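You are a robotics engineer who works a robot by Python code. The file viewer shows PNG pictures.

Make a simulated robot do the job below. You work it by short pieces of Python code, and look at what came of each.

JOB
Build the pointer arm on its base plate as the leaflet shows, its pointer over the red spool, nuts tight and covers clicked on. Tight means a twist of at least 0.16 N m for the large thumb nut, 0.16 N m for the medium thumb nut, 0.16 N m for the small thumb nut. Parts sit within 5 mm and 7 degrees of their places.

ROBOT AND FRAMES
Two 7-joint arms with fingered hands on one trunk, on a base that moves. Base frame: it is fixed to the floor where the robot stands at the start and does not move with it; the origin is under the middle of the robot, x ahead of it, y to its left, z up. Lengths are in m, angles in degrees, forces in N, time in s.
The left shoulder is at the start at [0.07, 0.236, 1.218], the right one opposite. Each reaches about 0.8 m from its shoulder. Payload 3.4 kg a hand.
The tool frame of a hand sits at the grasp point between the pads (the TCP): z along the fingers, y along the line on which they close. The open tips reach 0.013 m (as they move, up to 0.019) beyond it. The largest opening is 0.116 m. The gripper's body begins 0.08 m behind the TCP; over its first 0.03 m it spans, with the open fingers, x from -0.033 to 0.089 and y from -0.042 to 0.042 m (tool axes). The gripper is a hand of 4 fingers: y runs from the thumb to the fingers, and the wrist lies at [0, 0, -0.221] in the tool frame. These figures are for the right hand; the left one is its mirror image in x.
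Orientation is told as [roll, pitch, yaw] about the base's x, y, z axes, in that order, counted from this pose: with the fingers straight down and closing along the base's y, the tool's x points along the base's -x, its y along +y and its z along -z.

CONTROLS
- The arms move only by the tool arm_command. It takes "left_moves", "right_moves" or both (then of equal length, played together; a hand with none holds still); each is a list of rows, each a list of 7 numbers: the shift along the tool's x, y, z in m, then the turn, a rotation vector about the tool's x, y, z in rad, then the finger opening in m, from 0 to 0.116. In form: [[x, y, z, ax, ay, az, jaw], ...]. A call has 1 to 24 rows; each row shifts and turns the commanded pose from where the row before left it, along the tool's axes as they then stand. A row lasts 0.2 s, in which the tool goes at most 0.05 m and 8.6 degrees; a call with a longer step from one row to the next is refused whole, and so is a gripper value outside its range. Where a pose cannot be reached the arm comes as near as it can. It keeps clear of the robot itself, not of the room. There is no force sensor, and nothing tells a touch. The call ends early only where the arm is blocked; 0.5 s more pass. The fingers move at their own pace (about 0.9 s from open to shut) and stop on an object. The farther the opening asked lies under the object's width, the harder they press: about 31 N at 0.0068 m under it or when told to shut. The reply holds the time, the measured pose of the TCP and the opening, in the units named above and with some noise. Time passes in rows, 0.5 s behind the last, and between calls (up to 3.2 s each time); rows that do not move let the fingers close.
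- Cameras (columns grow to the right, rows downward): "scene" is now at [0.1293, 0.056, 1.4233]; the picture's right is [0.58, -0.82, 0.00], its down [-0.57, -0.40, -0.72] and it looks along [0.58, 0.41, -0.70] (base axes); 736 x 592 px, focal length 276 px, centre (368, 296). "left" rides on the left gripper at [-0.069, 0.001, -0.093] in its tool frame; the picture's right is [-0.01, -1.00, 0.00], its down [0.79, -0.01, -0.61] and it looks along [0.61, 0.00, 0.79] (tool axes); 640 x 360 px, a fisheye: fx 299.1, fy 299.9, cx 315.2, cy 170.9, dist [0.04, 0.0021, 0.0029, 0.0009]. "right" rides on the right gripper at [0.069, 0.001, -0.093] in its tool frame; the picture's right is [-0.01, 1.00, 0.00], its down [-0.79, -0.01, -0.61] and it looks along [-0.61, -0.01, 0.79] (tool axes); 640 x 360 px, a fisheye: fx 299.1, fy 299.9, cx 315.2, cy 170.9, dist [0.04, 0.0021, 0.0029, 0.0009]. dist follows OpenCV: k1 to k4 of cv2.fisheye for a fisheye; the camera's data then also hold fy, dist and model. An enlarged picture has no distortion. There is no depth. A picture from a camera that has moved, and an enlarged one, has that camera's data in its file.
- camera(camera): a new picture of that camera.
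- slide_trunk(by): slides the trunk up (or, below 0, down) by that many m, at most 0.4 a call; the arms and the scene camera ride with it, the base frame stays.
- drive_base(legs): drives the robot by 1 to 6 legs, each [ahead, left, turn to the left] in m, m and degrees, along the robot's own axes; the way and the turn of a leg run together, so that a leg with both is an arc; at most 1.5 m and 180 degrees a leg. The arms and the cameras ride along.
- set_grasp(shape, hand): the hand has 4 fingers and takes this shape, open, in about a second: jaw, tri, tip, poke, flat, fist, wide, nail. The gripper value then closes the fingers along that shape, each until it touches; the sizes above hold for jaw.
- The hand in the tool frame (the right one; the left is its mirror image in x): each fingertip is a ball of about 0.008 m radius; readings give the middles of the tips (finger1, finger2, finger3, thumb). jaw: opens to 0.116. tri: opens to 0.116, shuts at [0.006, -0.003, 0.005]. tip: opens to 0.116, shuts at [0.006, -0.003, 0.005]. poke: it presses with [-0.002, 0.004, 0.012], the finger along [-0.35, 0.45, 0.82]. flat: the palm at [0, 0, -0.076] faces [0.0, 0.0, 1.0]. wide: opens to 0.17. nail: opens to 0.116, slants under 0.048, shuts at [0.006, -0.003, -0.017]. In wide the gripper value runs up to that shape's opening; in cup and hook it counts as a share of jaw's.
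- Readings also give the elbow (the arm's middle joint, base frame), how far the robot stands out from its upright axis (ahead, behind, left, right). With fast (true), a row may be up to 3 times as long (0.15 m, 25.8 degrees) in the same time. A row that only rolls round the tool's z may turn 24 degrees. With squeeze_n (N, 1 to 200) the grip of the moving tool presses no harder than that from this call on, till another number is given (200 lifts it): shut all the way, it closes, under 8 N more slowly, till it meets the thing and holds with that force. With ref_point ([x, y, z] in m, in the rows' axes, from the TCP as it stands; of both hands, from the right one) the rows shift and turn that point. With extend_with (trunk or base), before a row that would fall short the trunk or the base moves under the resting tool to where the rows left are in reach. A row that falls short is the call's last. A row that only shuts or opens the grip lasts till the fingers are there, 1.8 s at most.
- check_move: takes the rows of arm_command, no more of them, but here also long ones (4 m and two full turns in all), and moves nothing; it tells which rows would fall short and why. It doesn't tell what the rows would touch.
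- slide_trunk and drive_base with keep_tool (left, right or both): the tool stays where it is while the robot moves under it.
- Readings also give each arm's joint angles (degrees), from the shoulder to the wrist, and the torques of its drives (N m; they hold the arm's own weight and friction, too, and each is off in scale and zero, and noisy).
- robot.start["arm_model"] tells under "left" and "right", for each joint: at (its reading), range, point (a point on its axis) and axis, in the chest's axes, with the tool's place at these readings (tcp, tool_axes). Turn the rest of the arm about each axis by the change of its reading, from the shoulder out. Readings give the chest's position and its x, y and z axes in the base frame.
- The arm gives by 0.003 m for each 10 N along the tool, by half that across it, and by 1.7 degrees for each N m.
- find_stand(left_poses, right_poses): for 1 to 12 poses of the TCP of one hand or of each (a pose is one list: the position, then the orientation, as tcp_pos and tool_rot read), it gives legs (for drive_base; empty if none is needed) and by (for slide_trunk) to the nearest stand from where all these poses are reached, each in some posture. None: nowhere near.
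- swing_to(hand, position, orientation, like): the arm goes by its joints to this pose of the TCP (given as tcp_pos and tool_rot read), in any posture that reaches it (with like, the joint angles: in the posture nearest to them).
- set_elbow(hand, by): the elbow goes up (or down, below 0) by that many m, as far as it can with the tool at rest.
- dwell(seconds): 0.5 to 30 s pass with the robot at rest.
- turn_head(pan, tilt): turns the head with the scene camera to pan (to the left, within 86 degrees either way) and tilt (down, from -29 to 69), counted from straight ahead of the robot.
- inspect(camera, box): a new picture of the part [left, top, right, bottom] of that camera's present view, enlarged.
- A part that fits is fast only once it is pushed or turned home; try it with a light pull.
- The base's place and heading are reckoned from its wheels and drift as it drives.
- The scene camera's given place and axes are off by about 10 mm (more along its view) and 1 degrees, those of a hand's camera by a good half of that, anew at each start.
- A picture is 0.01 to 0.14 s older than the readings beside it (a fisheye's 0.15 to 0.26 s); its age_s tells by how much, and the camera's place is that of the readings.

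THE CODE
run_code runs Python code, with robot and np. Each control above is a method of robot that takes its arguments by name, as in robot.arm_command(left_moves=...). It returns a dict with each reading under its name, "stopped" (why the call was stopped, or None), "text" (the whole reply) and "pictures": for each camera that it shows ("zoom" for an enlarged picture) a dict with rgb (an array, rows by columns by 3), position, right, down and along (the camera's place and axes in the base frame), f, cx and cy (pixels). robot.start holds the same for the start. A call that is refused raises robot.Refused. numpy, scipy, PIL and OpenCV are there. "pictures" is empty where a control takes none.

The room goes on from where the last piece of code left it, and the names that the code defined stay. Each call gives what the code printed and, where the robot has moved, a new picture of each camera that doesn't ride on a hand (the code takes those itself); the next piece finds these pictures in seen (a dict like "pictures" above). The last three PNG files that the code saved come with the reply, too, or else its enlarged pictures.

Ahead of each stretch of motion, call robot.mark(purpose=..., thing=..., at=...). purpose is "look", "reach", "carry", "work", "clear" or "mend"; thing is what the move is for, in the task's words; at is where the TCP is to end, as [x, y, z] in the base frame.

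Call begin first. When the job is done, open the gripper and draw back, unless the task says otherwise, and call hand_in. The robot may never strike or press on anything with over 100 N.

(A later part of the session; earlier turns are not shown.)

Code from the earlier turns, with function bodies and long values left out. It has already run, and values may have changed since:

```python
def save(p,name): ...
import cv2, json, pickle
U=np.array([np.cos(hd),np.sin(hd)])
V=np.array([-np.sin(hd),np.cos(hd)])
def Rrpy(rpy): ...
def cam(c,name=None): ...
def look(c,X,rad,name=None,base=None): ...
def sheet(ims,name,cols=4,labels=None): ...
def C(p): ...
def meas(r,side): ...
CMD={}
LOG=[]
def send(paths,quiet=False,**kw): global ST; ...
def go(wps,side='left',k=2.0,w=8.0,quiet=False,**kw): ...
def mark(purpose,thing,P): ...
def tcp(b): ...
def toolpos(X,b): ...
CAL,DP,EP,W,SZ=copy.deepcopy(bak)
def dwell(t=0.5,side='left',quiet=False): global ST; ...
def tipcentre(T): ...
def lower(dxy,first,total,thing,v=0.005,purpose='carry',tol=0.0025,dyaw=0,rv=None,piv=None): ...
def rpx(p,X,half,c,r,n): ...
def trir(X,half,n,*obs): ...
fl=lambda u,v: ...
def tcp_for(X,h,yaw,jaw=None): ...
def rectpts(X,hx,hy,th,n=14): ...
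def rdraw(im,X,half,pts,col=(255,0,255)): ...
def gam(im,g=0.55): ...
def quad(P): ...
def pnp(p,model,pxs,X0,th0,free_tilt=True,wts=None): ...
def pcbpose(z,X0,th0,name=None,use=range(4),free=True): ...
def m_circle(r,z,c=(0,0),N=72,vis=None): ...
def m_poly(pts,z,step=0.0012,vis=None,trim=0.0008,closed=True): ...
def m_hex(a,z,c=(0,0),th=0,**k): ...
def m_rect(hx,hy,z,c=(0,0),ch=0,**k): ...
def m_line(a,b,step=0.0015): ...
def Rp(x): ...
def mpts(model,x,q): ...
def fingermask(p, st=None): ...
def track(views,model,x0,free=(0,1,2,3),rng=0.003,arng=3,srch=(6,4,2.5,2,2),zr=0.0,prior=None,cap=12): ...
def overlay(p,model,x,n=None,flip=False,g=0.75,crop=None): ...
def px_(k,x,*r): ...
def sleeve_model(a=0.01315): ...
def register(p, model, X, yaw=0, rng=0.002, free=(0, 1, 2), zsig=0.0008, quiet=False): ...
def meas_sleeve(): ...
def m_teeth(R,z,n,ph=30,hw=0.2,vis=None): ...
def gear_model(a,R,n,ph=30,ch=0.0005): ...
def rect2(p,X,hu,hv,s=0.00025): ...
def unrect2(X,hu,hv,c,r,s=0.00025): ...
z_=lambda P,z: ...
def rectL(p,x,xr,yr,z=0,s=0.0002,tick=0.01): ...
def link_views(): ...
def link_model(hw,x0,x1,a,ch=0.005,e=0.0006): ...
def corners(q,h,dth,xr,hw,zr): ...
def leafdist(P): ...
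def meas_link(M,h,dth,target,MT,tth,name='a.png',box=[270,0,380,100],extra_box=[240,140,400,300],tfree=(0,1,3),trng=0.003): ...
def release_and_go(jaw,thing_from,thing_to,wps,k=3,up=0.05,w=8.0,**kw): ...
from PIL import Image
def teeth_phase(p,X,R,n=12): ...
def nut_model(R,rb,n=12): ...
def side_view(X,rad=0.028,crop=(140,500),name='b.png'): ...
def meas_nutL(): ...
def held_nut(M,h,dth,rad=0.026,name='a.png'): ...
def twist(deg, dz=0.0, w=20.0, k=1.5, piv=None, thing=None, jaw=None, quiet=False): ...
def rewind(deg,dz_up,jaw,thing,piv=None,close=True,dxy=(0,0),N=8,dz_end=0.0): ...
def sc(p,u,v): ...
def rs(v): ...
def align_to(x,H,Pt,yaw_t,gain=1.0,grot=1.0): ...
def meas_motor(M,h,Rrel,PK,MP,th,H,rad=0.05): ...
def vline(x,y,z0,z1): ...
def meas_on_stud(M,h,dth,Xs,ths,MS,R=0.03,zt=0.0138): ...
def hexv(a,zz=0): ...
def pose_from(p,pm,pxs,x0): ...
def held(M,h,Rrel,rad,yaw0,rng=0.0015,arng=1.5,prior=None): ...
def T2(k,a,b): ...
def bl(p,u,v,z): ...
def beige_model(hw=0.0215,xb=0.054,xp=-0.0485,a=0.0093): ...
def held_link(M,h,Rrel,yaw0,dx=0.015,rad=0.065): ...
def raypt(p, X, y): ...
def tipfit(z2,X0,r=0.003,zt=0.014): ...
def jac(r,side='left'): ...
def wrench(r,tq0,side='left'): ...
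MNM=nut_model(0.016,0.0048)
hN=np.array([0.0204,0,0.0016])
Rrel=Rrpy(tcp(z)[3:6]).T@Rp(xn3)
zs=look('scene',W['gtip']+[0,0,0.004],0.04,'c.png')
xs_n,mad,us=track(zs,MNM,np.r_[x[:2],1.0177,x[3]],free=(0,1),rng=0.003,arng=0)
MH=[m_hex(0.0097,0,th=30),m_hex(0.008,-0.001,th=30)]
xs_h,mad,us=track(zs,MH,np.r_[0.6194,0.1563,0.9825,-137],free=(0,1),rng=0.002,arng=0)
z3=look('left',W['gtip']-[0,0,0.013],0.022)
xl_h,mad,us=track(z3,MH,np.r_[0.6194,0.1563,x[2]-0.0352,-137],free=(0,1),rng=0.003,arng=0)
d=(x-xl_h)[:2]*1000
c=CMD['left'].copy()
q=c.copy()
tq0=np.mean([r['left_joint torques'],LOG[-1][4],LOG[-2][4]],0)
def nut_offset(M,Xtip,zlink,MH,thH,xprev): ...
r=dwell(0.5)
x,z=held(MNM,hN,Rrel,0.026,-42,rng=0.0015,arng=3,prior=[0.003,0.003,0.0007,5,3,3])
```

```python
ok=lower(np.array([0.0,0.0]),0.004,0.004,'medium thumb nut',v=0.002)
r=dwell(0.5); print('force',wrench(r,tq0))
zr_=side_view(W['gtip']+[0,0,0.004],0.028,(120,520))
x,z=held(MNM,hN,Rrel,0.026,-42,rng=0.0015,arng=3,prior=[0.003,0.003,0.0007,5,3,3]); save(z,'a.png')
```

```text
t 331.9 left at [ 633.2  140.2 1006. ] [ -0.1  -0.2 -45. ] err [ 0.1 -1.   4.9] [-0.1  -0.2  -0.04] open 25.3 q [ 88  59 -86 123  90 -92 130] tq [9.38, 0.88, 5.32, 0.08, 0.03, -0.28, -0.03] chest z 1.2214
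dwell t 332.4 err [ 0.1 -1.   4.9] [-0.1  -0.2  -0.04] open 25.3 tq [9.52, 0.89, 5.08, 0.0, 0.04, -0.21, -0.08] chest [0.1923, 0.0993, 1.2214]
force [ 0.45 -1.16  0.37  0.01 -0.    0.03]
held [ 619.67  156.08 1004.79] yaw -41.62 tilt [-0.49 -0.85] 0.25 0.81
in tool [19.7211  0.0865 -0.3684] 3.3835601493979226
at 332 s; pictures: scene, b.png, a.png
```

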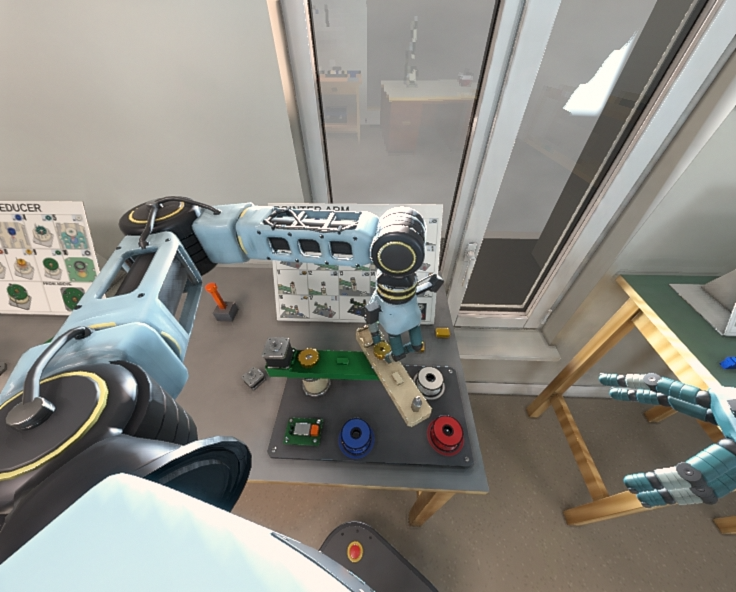

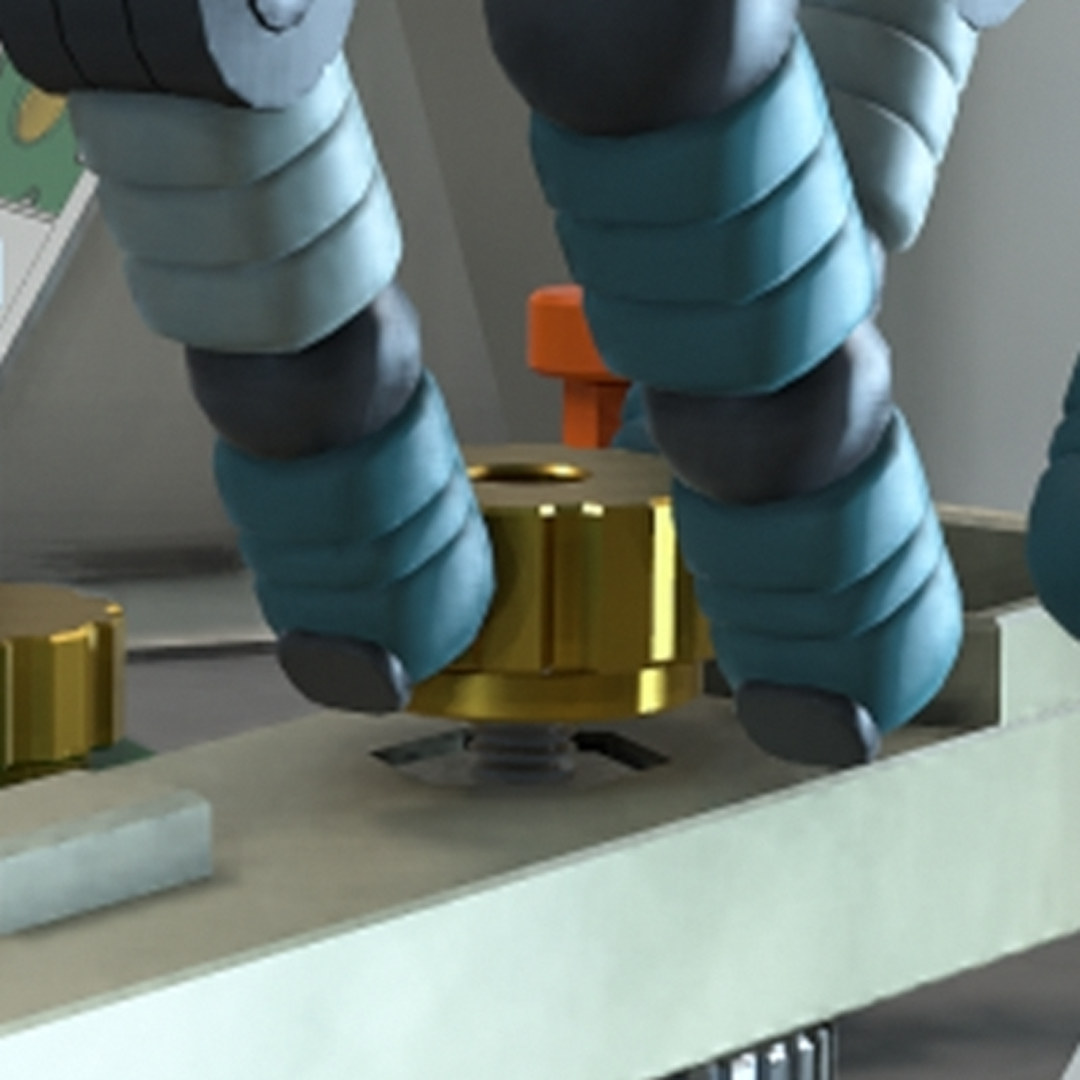

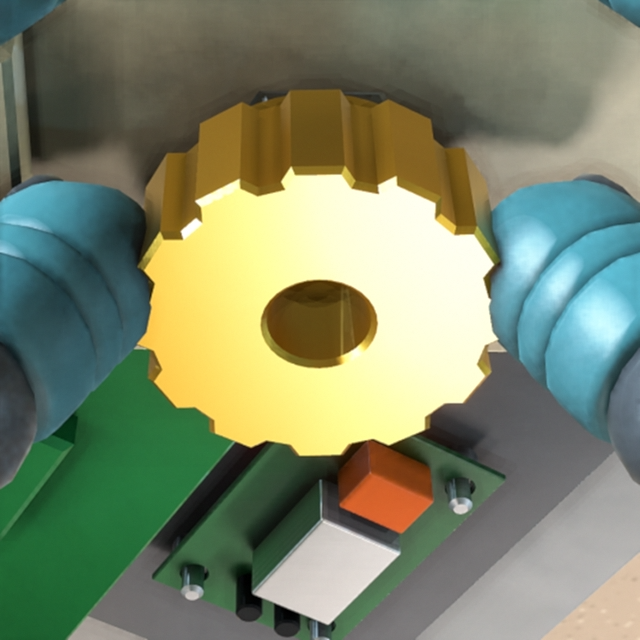

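```python
P=twist(40,0.0012,w=8.2,k=1.2,piv=[0.0200,0,0])
mark('work','medium thumb nut',P[-1])
r=send({'left':P}); print('force',wrench(r,tq0))
zr_=side_view(W['gtip']+[0,0,0.004],0.028,(120,520),name='c.png')
x,z=held(MNM,hN,Rrel,0.026,-82,rng=0.0015,arng=3,prior=[0.003,0.003,0.0007,5,3,3]); save(z,'a.png')
```

```text
t 334.2 left at [ 619.2  135.8 1003.6] [ -0.2  -0.3 -85. ] err [-1.5  0.3  3.7] [-0.2  -0.3  -0.04] open 25.7 q [ 88  58 -87 125  90 -91  93] tq [8.47, 1.04, 4.48, 0.43, 0.19, -0.63, -0.12] chest z 1.2214
force [ 1.39 -2.95  1.54 -0.    0.03  0.07]
held [ 617.97  155.77 1003.86] yaw -81.67 tilt [ 0.27 -0.03] 0.41 0.93
in tool [20.8027  0.2199  0.4523] 3.3881718650127794
at 334 s; pictures: scene, c.png, a.png
```

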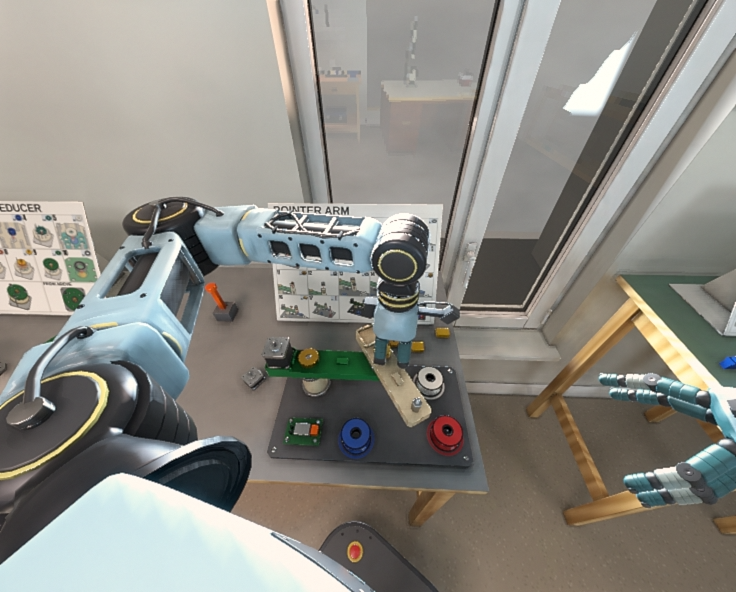

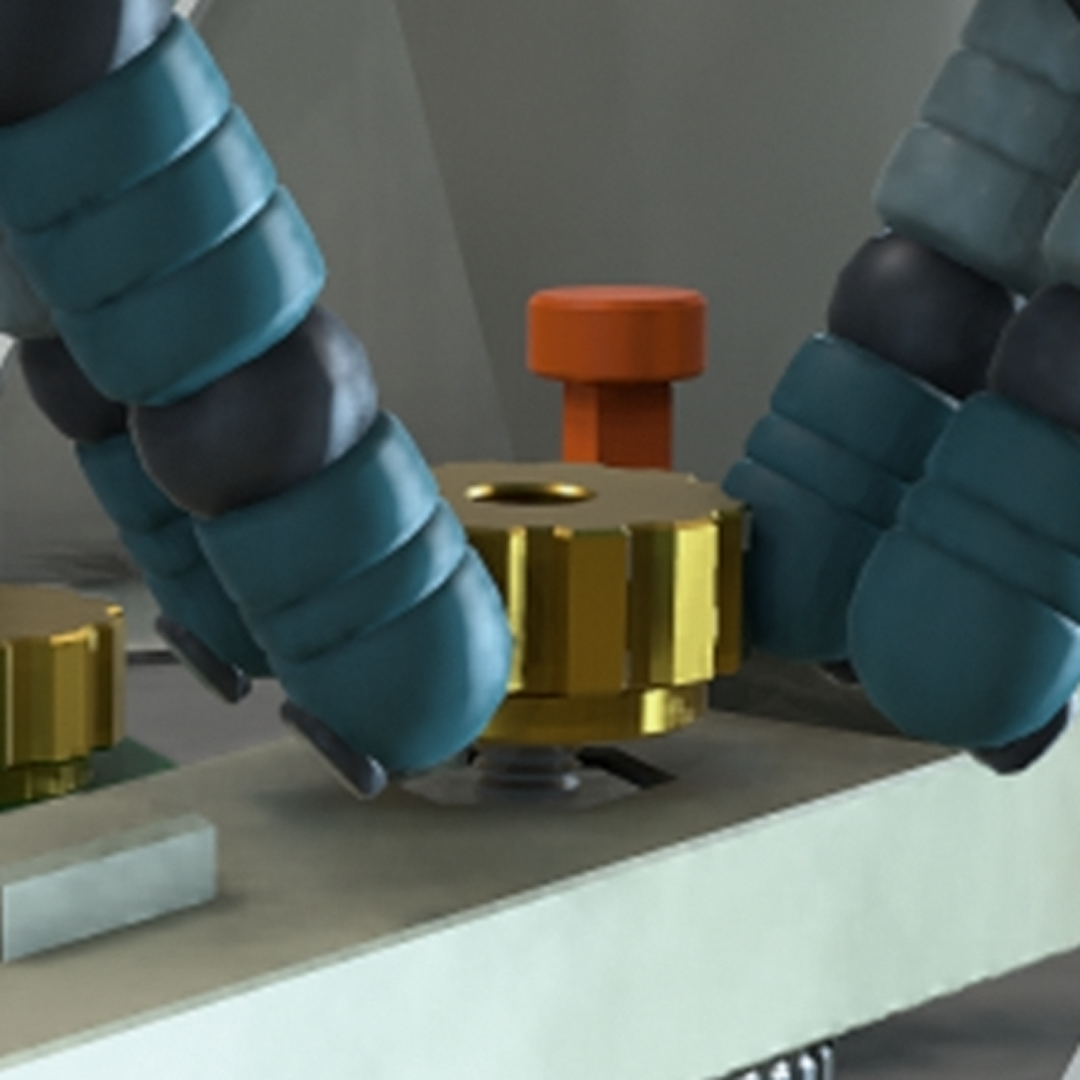

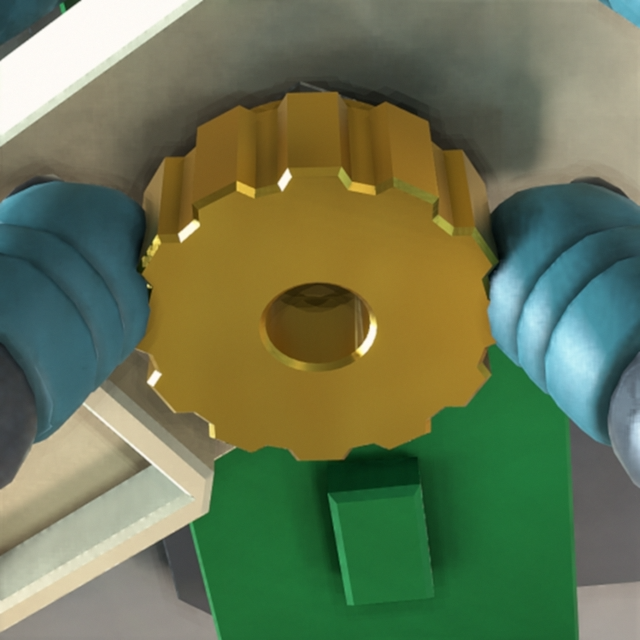

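```python
c=CMD['left'].copy(); R=Rrpy(c[3:6]); dx=R@np.array([0.0198,0,0])+[0.0002,-0.0003,0]
a=c.copy(); a[6]=0.035; a[2]+=0.004
b=a.copy(); b[2]+=0.002; b[:3]+=dx*0.3
b2=b.copy(); b2[:3]+=dx*0.45; b2[6]=0.033
e=c.copy(); e[:3]+=dx; e[2]+=0.0048; e[6]=0.026
f=e.copy(); f[6]=0.021
mark('reach','medium thumb nut',f)
r=send({'left':np.array([a,b,b2,e,f])},squeeze_n=8); r=dwell(0.5)
m=tcp(cam('left')); z=look('left',m[:3]-[0,0,0.004],0.028)
xn,mad,us=track(z,MNM,np.r_[m[:3]+Rrpy(m[3:6])@[0.0006,0,0.0038],x[3]],free=(0,1,2),rng=0.002,arng=0,zr=0.001,prior=[0.003,0.003,0.001,1,1,1]); px_('nut',xn,mad,us); print(toolpos(xn[:3],z)*1000)
Image.fromarray(overlay(z,MNM,xn)).save('a.png'); zr_=side_view(W['gtip']+[0,0,0.004],0.028,(120,520))
```

```text
t 336.3 left at [ 619.6  155.5 1007.5] [ -0.1  -0.3 -84.9] err [0.4 0.6 2.8] [-0.1  -0.3   0.06] open 20.7 q [ 88  63 -86 128  90 -92  90] tq [9.25, 1.05, 5.2, 0.21, -0.04, -0.02, -0.03] chest z 1.2207
dwell t 336.8 err [0.4 0.8 2.8] [-0.1  -0.3   0.06] open 20.7 tq [9.01, 0.77, 5.1, -0.14, 0.02, -0.03, -0.06] chest [0.1928, 0.0994, 1.2207]
nut [ 618.    155.47 1003.45] yaw -81.67 tilt [0. 0.] 0.64 0.9
[ 0.7273 -0.9655  5.6243]
at 337 s; pictures: scene, a.png, b.png
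```

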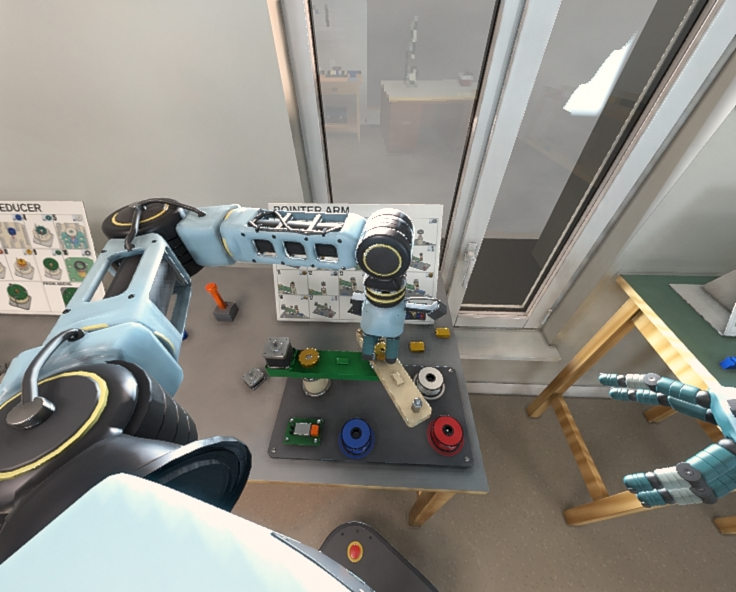

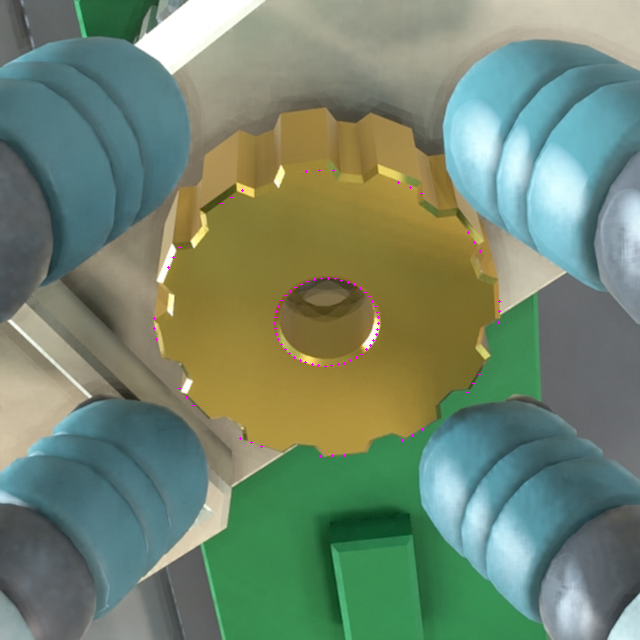

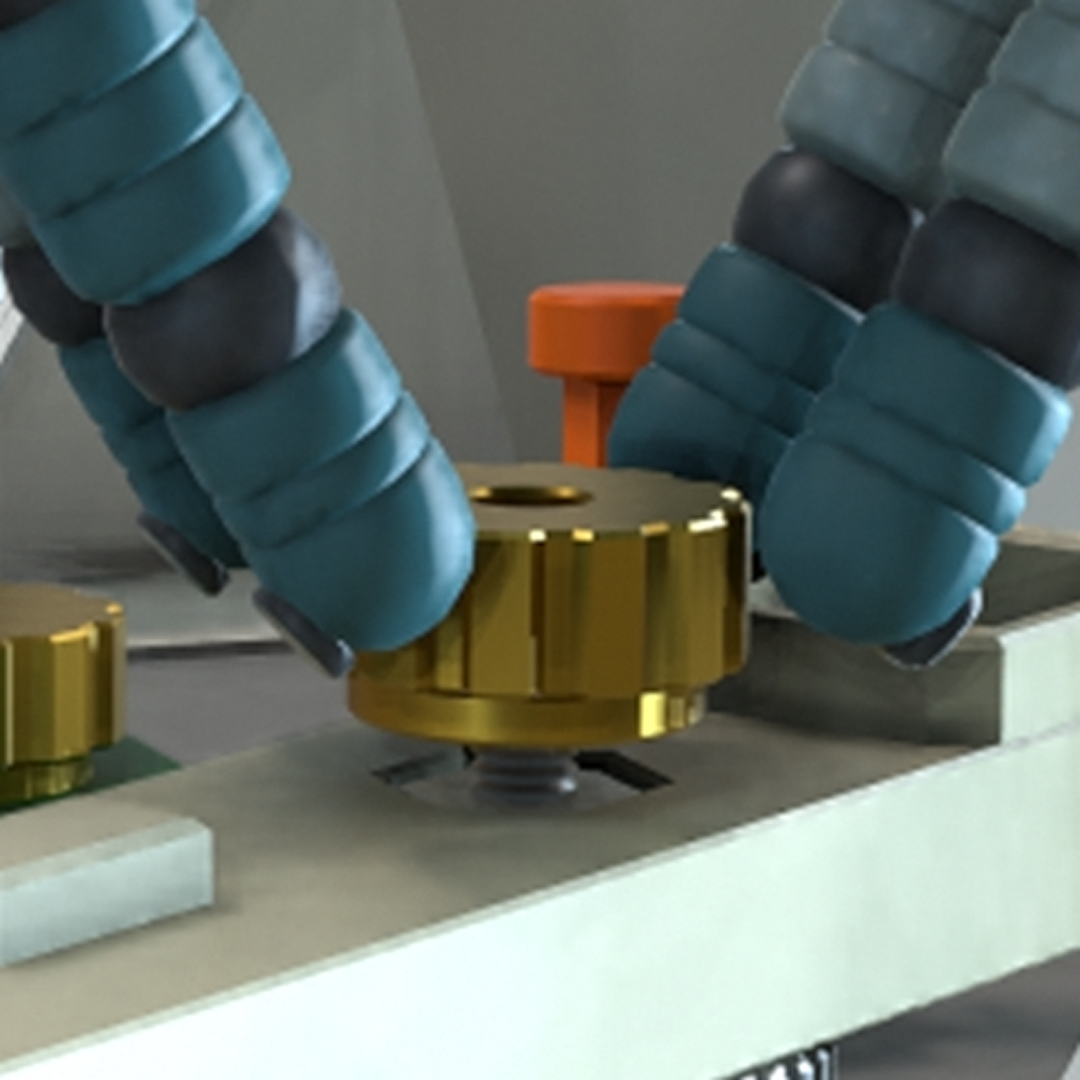

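```python
c=CMD['left'].copy(); R=Rrpy(c[3:6]); q=c.copy(); q[:3]+=R@np.array([0.0001,-0.0007,0.0017]); q2=q.copy(); q2[6]=0
mark('reach','medium thumb nut',q)
r=send({'left':np.array([q,q,q2])},squeeze_n=7)
print('force',wrench(r,tq0),r['left_fingertips'])
P=twist(254,0.0009,w=23.5,k=1.3)
mark('work','medium thumb nut',P[-1])
r=send({'left':P}); r=dwell(0.5); print('force',wrench(r,tq0),r['left_fingertips'])
def nut_now(M,yaw0,zt=0.004,rad=0.028,name='a.png',arng=15):
    m=tcp(cam('left')); z=look('left',m[:3]-[0,0,zt],rad); X=m[:3]+Rrpy(m[3:6])@[0.0006,0,zt]
    b,mad,us=track(z,M[:1],np.r_[X,0],free=(0,1),rng=0.003,arng=0); ph=teeth_phase(z,b[:3],np.linalg.norm(M[1]['P'][0,:2])-0.0008)
    xn,mad,us=track(z,M,np.r_[b[:3],ph],free=(0,1,2,3),rng=0,arng=0,prior=[0.003,0.003,0.001,2,1,1]); px_('nut',xn,mad,us); print('in tool',toolpos(xn[:3],z)*1000,'phase in tool %.1f'%((ph-m[5]+15)%30-15))
    Image.fromarray(overlay(z,M,xn)).save(name); return xn,z
xn,z=nut_now(MNM,0); zr_=side_view(W['gtip']+[0,0,0.004],0.028,(120,520))
```

```text
t 338.3 left at [ 620.2  154.9 1005.4] [ -0.1  -0.3 -85. ] err [ 1.7 -0.1  2.4] [-0.1  -0.3  -0.04] open 8.5 q [ 88  63 -86 128  90 -92  90] tq [8.78, 0.78, 5.34, -0.17, 0.01, -0.08, -0.07] chest z 1.2207
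force [ 0.13 -0.58  0.91  0.01 -0.03  0.02] [[-0.0187, 0.0101, 0.0035], [0.0194, 0.0101, 0.0037], [0.0192, -0.0122, 0.0043], [-0.0196, -0.0123, 0.0036]]
t 341.3 left at [ 618.5  155.8 1006.2] [  -0.1    0.2 -339.3] err [-0.   0.8  4.1] [-0.1   0.2  -0.34] open 6.7 q [  88   63  -86  128   90  -92 -164] tq [9.98, -0.55, 6.06, -0.06, -0.28, 0.65, -0.14] chest z 1.2214
dwell t 341.8 err [-0.   0.8  4. ] [-0.1   0.2  -0.34] open 6.8 tq [9.45, 0.62, 6.01, 0.04, -0.18, 0.51, -0.12] chest [0.1933, 0.1001, 1.2214]
force [-0.62  1.91  0.3   0.03  0.02  0.07] [[-0.0187, 0.0101, 0.0035], [0.0192, 0.0087, 0.0042], [0.0192, -0.0109, 0.0039], [-0.0185, -0.0109, 0.0039]]
nut [ 619.03  155.43 1004.54] yaw 4.00 tilt [0. 0.] 0.19 0.66
in tool [-0.9    -0.5229  0.868 ] phase in tool 13.3
at 342 s; pictures: scene, a.png, b.png
```

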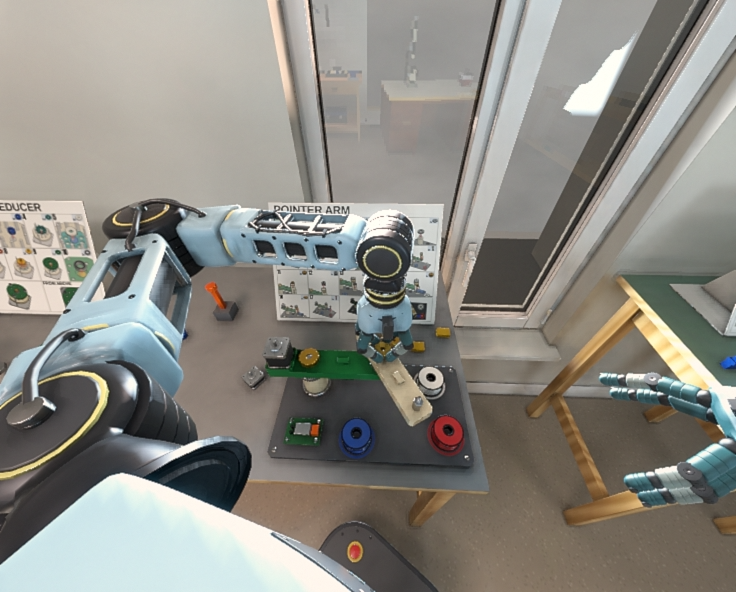

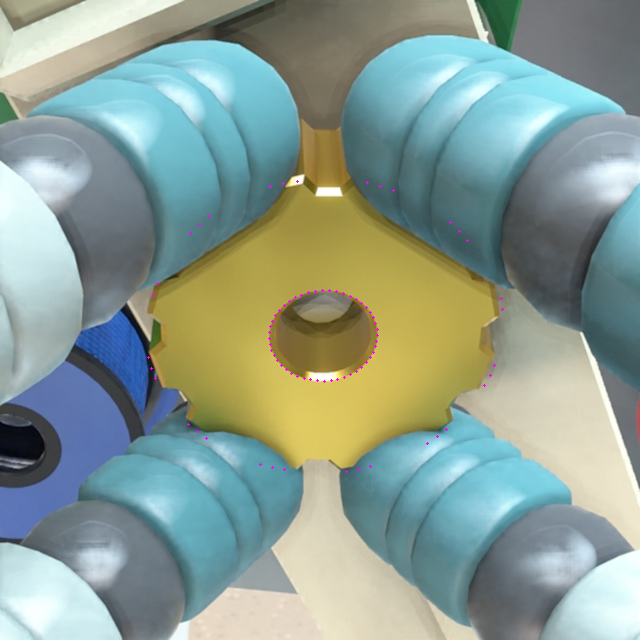

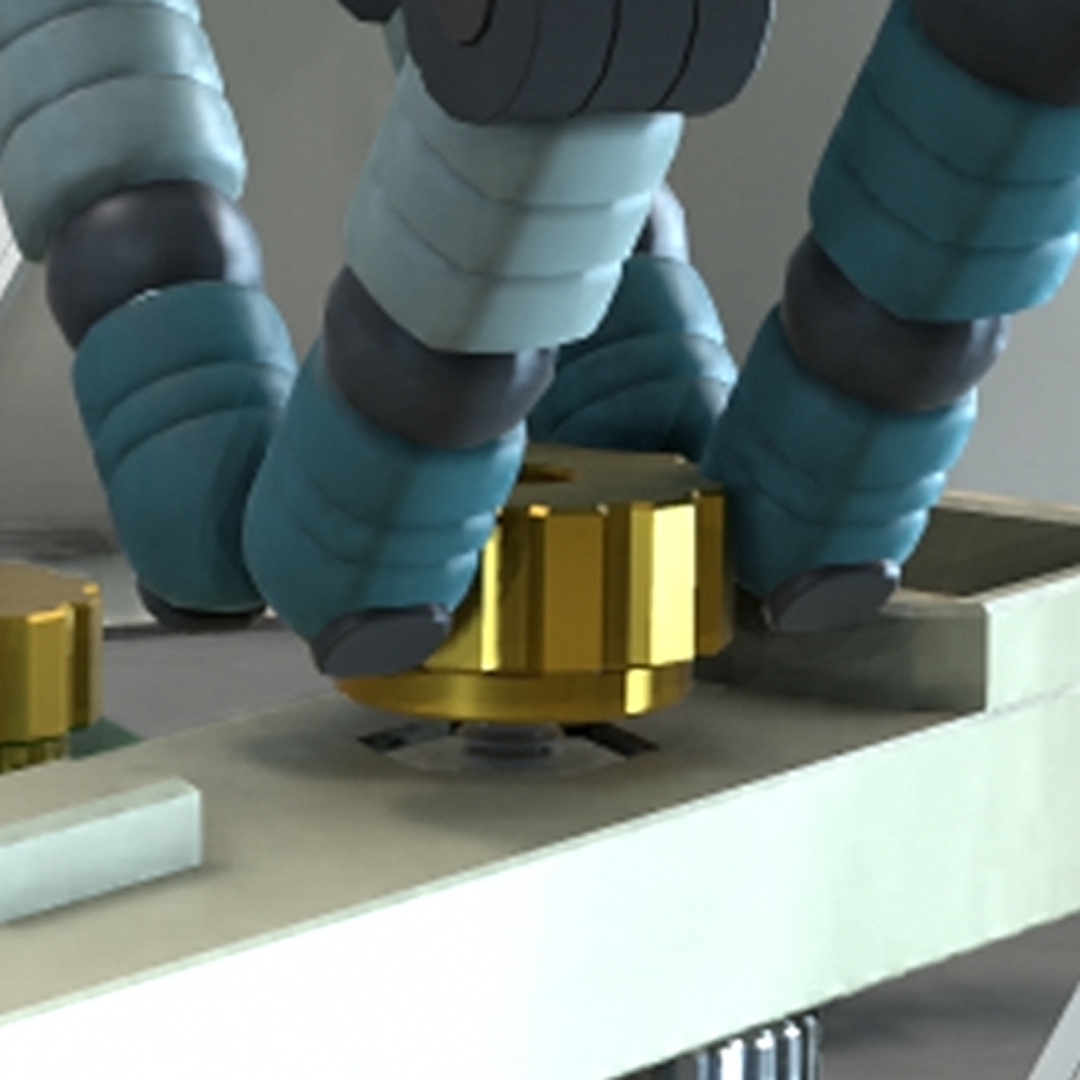

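```python
r=rewind(330,0.0012,0.021,'medium thumb nut',dz_end=0.0009,N=7,dxy=(-0.0001,0.0002))
xn,z=nut_now(MNM,0,name='c.png')
P=twist(330,0.0011,w=23.5,k=1.3)
mark('work','medium thumb nut',P[-1])
r=send({'left':P}); r=dwell(0.5); print('force',wrench(r,tq0),r['left_fingertips'])
xn,z=nut_now(MNM,0); zr_=side_view(W['gtip']+[0,0,0.004],0.028,(120,520))
```

```text
t 347.5 left at [ 618.4  154.7 1005.4] [-0.4 -0.1 -9. ] err [ 0.  -0.5  3. ] [-0.4  -0.1  -0.04] open 4.9 q [ 89  63 -88 128  90 -91 167] tq [8.6, 0.59, 4.58, 0.06, 0.02, -0.14, -0.12] chest z 1.2219
nut [ 617.84  155.73 1000.85] yaw 3.24 tilt [0. 0.] 0.5 0.82
in tool [0.6758 0.7522 4.3623] phase in tool 12.3
t 351.3 left at [ 618.7  154.4 1006.2] [  -0.3    0.  -338.8] err [ 0.3 -0.8  4.9] [-0.3   0.    0.16] open 5.0 q [  88   63  -87  128   90  -92 -163] tq [8.38, 1.0, 5.08, 0.4, -0.12, -0.17, -0.15] chest z 1.2216
dwell t 351.8 err [ 0.3 -0.8  4.9] [-0.3   0.    0.16] open 5.0 tq [8.98, 0.74, 5.04, 0.18, -0.07, -0.23, -0.05] chest [0.1921, 0.0986, 1.2216]
force [ 0.33 -1.15  1.21 -0.01  0.05  0.  ] [[-0.0185, 0.0102, 0.0044], [0.0188, 0.011, 0.0028], [0.0195, -0.0089, 0.005], [-0.0196, -0.0088, 0.0038]]
nut [ 615.66  154.52 1002.12] yaw 0.74 tilt [0. 0.] 0.51 0.7
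in tool [0.5283 0.8538 3.5527] phase in tool 9.6
at 352 s; pictures: scene, c.png, a.png, b.png
```

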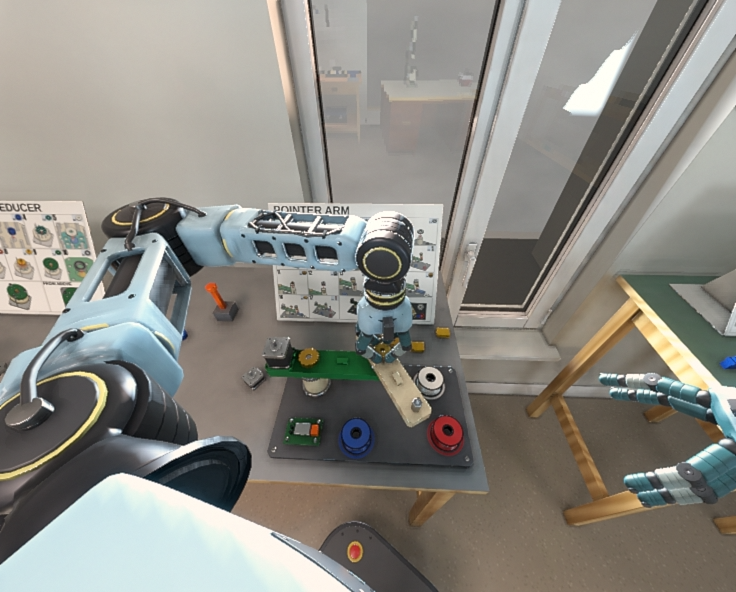

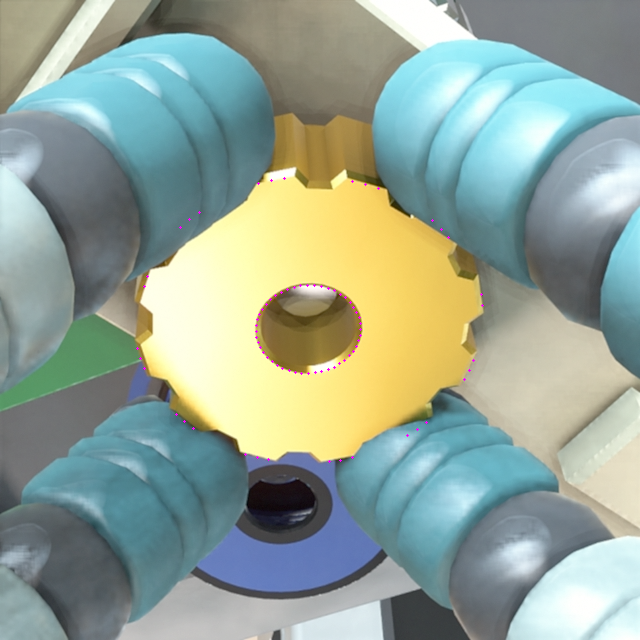

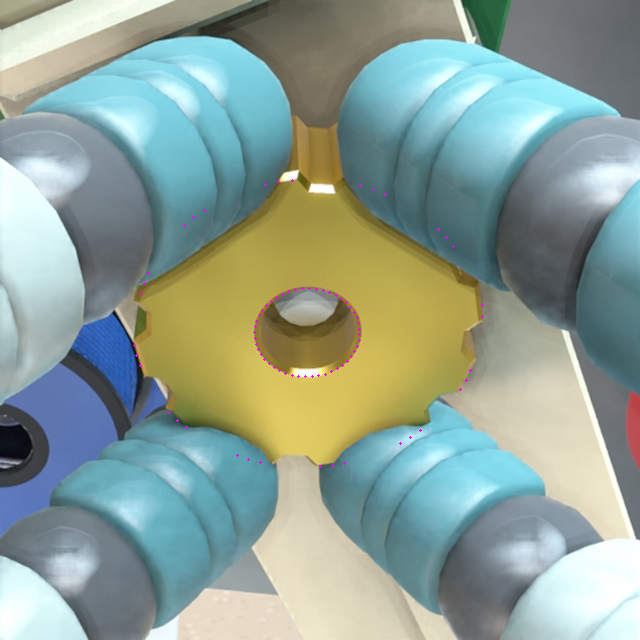

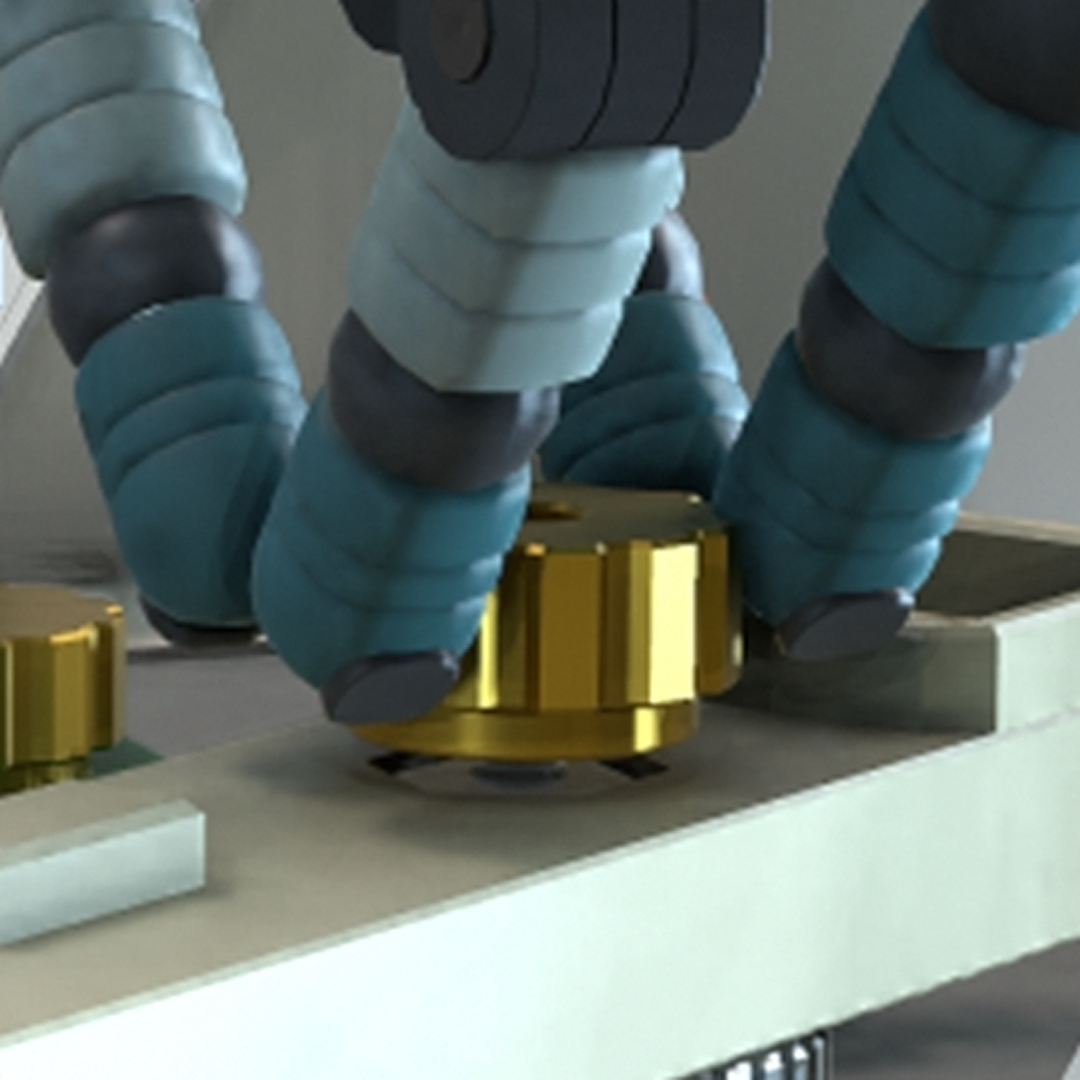

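```python
r=rewind(330,0.0018,0.021,'medium thumb nut',dz_end=0.0010,N=7)
P=twist(330,0.0010,w=23.5,k=1.3)
mark('work','medium thumb nut',P[-1])
r=send({'left':P}); r=dwell(0.5); print('force',wrench(r,tq0),r['left_fingertips'])
xn,z=nut_now(MNM,0); zr_=side_view(W['gtip']+[0,0,0.004],0.028,(120,520))
```

```text
t 356.6 left at [ 618.6  154.6 1005.5] [-0.2  0.  -9. ] err [ 0.2 -0.6  3.4] [-0.2   0.   -0.04] open 9.4 q [ 88  63 -87 128  90 -91 167] tq [8.78, 0.15, 5.4, -0.18, -0.16, 0.43, -0.09] chest z 1.2217
t 360.6 left at [ 618.   157.1 1004.6] [  -0.1    0.1 -338.9] err [-0.4  1.9  3.5] [-0.1   0.1   0.06] open 7.6 q [  89   63  -88  128   90  -91 -163] tq [9.37, -0.29, 6.03, -0.23, -0.1, 0.14, -0.14] chest z 1.2201
dwell t 361.1 err [-0.3  1.9  3.5] [-0.2   0.1  -0.04] open 7.5 tq [9.13, 0.27, 5.6, -0.15, -0.2, 0.28, -0.08] chest [0.1935, 0.1008, 1.2201]
force [-0.66  1.07  1.2  -0.    0.01  0.03] [[-0.0185, 0.01, 0.004], [0.0186, 0.0086, 0.0048], [0.0186, -0.0096, 0.0034], [-0.019, -0.0114, 0.0044]]
nut [617.87 154.75 999.89] yaw 12.89 tilt [0. 0.] 0.51 0.7
in tool [ 0.3011 -0.5022  3.5951] phase in tool -8.1
at 361 s; pictures: scene, a.png, b.png
```

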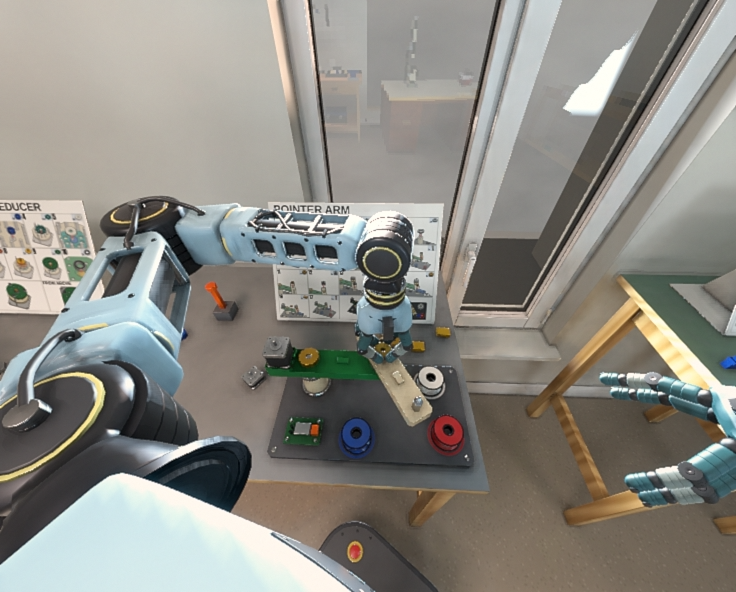

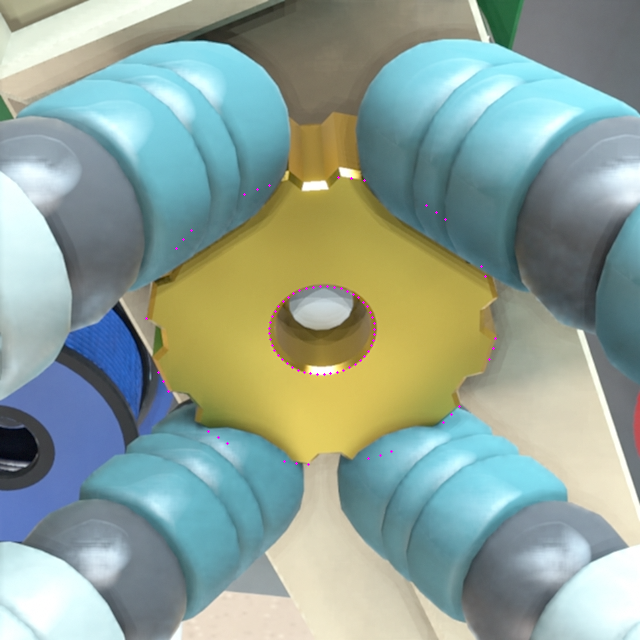

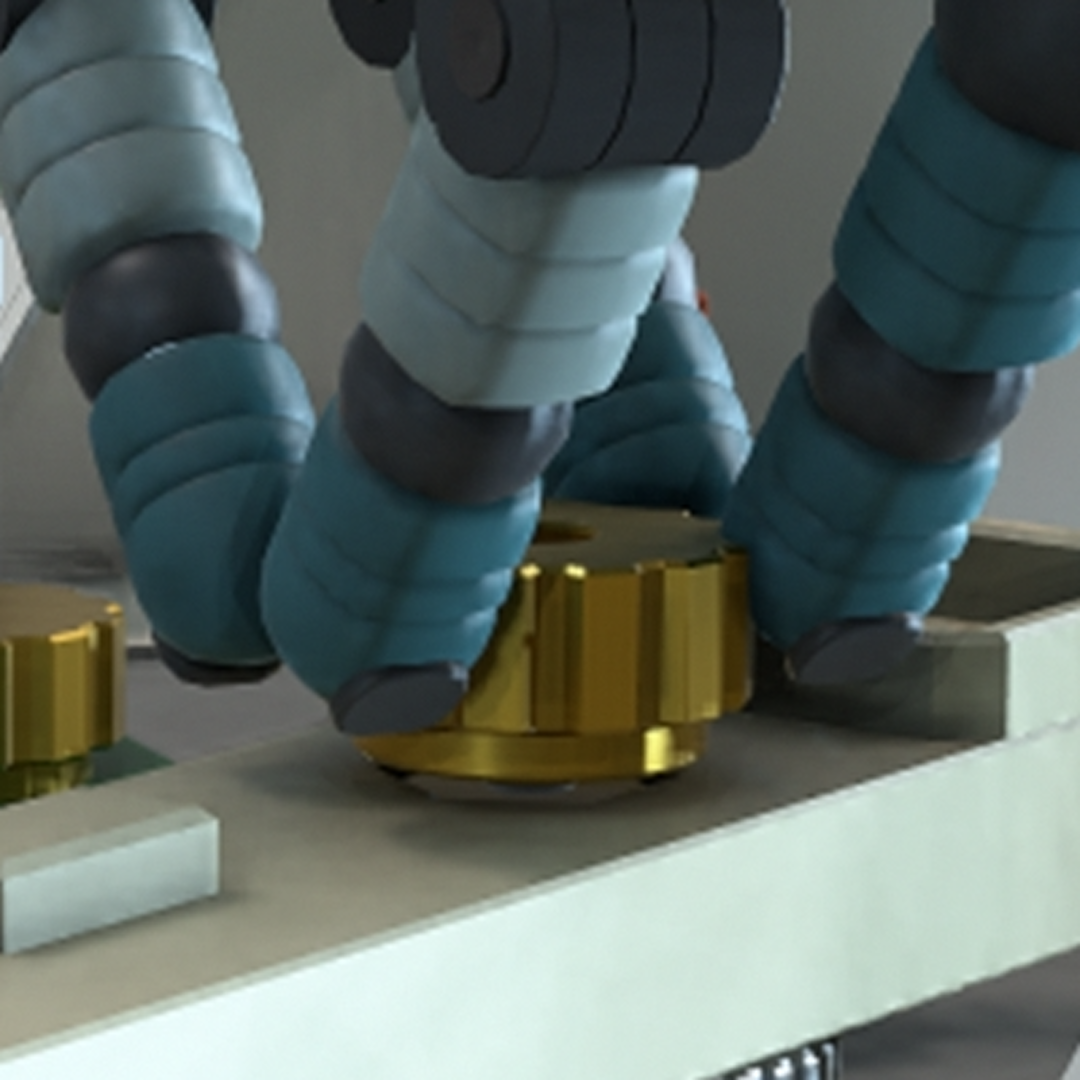

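```python
r=rewind(330,0.0016,0.021,'medium thumb nut',dz_end=0.0010,N=9)
xn,z=nut_now(MNM,0,name='c.png')
tot=0
for i in range(8):
    P=twist(36,0.0001,w=18,k=1.0); mark('work','medium thumb nut',P[-1])
    r=send({'left':P},quiet=True); tot+=36; t7=r['left_joint torques'][6]
    m=tcp(cam('left')); z=look('left',m[:3]-[0,0,0.004],0.028); b,_,_=track(z,MNM[:1],np.r_[m[:3]+Rrpy(m[3:6])@[0.0006,0,0.004],0],free=(0,1),rng=0.003,arng=0); ph=teeth_phase(z,b[:3],0.0152)
    print(tot,'j7',t7,'phase in tool %.1f'%((ph-m[5]+15)%30-15),'F',wrench(r,tq0),'open',r['left_opening'],'yaw err %.2f'%(meas(r,'left')[5]-CMD['left'][5]))
    if t7<-0.22 or r['stopped']: break
save(z,'a.png'); zr_=side_view(W['gtip']+[0,0,0.004],0.028,(120,520))
```

```text
t 365.8 left at [ 615.9  156.1 1003.6] [-0.2  0.  -9.1] err [-2.5  0.9  1.9] [-0.2   0.   -0.14] open 10.3 q [ 89  63 -88 128  90 -91 167] tq [8.71, 0.63, 5.4, -0.12, 0.0, 0.12, -0.05] chest z 1.2213
nut [616.64 154.78 999.49] yaw 8.23 tilt [0. 0.] 0.37 0.8
in tool [-0.6148 -0.6992  4.021 ] phase in tool -12.7
36 j7 -0.13 phase in tool -9.6 F [-0.74  1.98  0.39  0.02  0.05  0.08] open 0.0094 yaw err -0.14
72 j7 -0.13 phase in tool -10.2 F [-0.28  3.8   0.59 -0.02  0.03  0.08] open 0.0081 yaw err -0.04
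108 j7 -0.13 phase in tool -11.2 F [-0.04  0.67  0.34 -0.   -0.02  0.08] open 0.0079 yaw err 0.06
144 j7 -0.12 phase in tool -11.7 F [ 0.72 -1.44  1.55 -0.02 -0.02  0.07] open 0.0092 yaw err -0.14
180 j7 -0.09 phase in tool -13.1 F [ 0.25 -1.66  2.46 -0.02  0.04  0.04] open 0.0097 yaw err 0.06
216 j7 -0.1 phase in tool -13.1 F [ 0.44 -1.73  1.92 -0.03  0.1   0.06] open 0.0098 yaw err -0.14
252 j7 -0.14 phase in tool -14.0 F [ 0.32 -1.47  1.31 -0.02  0.02  0.09] open 0.0084 yaw err 0.16
288 j7 -0.1 phase in tool -12.4 F [ 0.12 -0.61  1.84  0.01  0.06  0.05] open 0.0089 yaw err -0.14
at 376 s; pictures: scene, c.png, a.png, b.png
```

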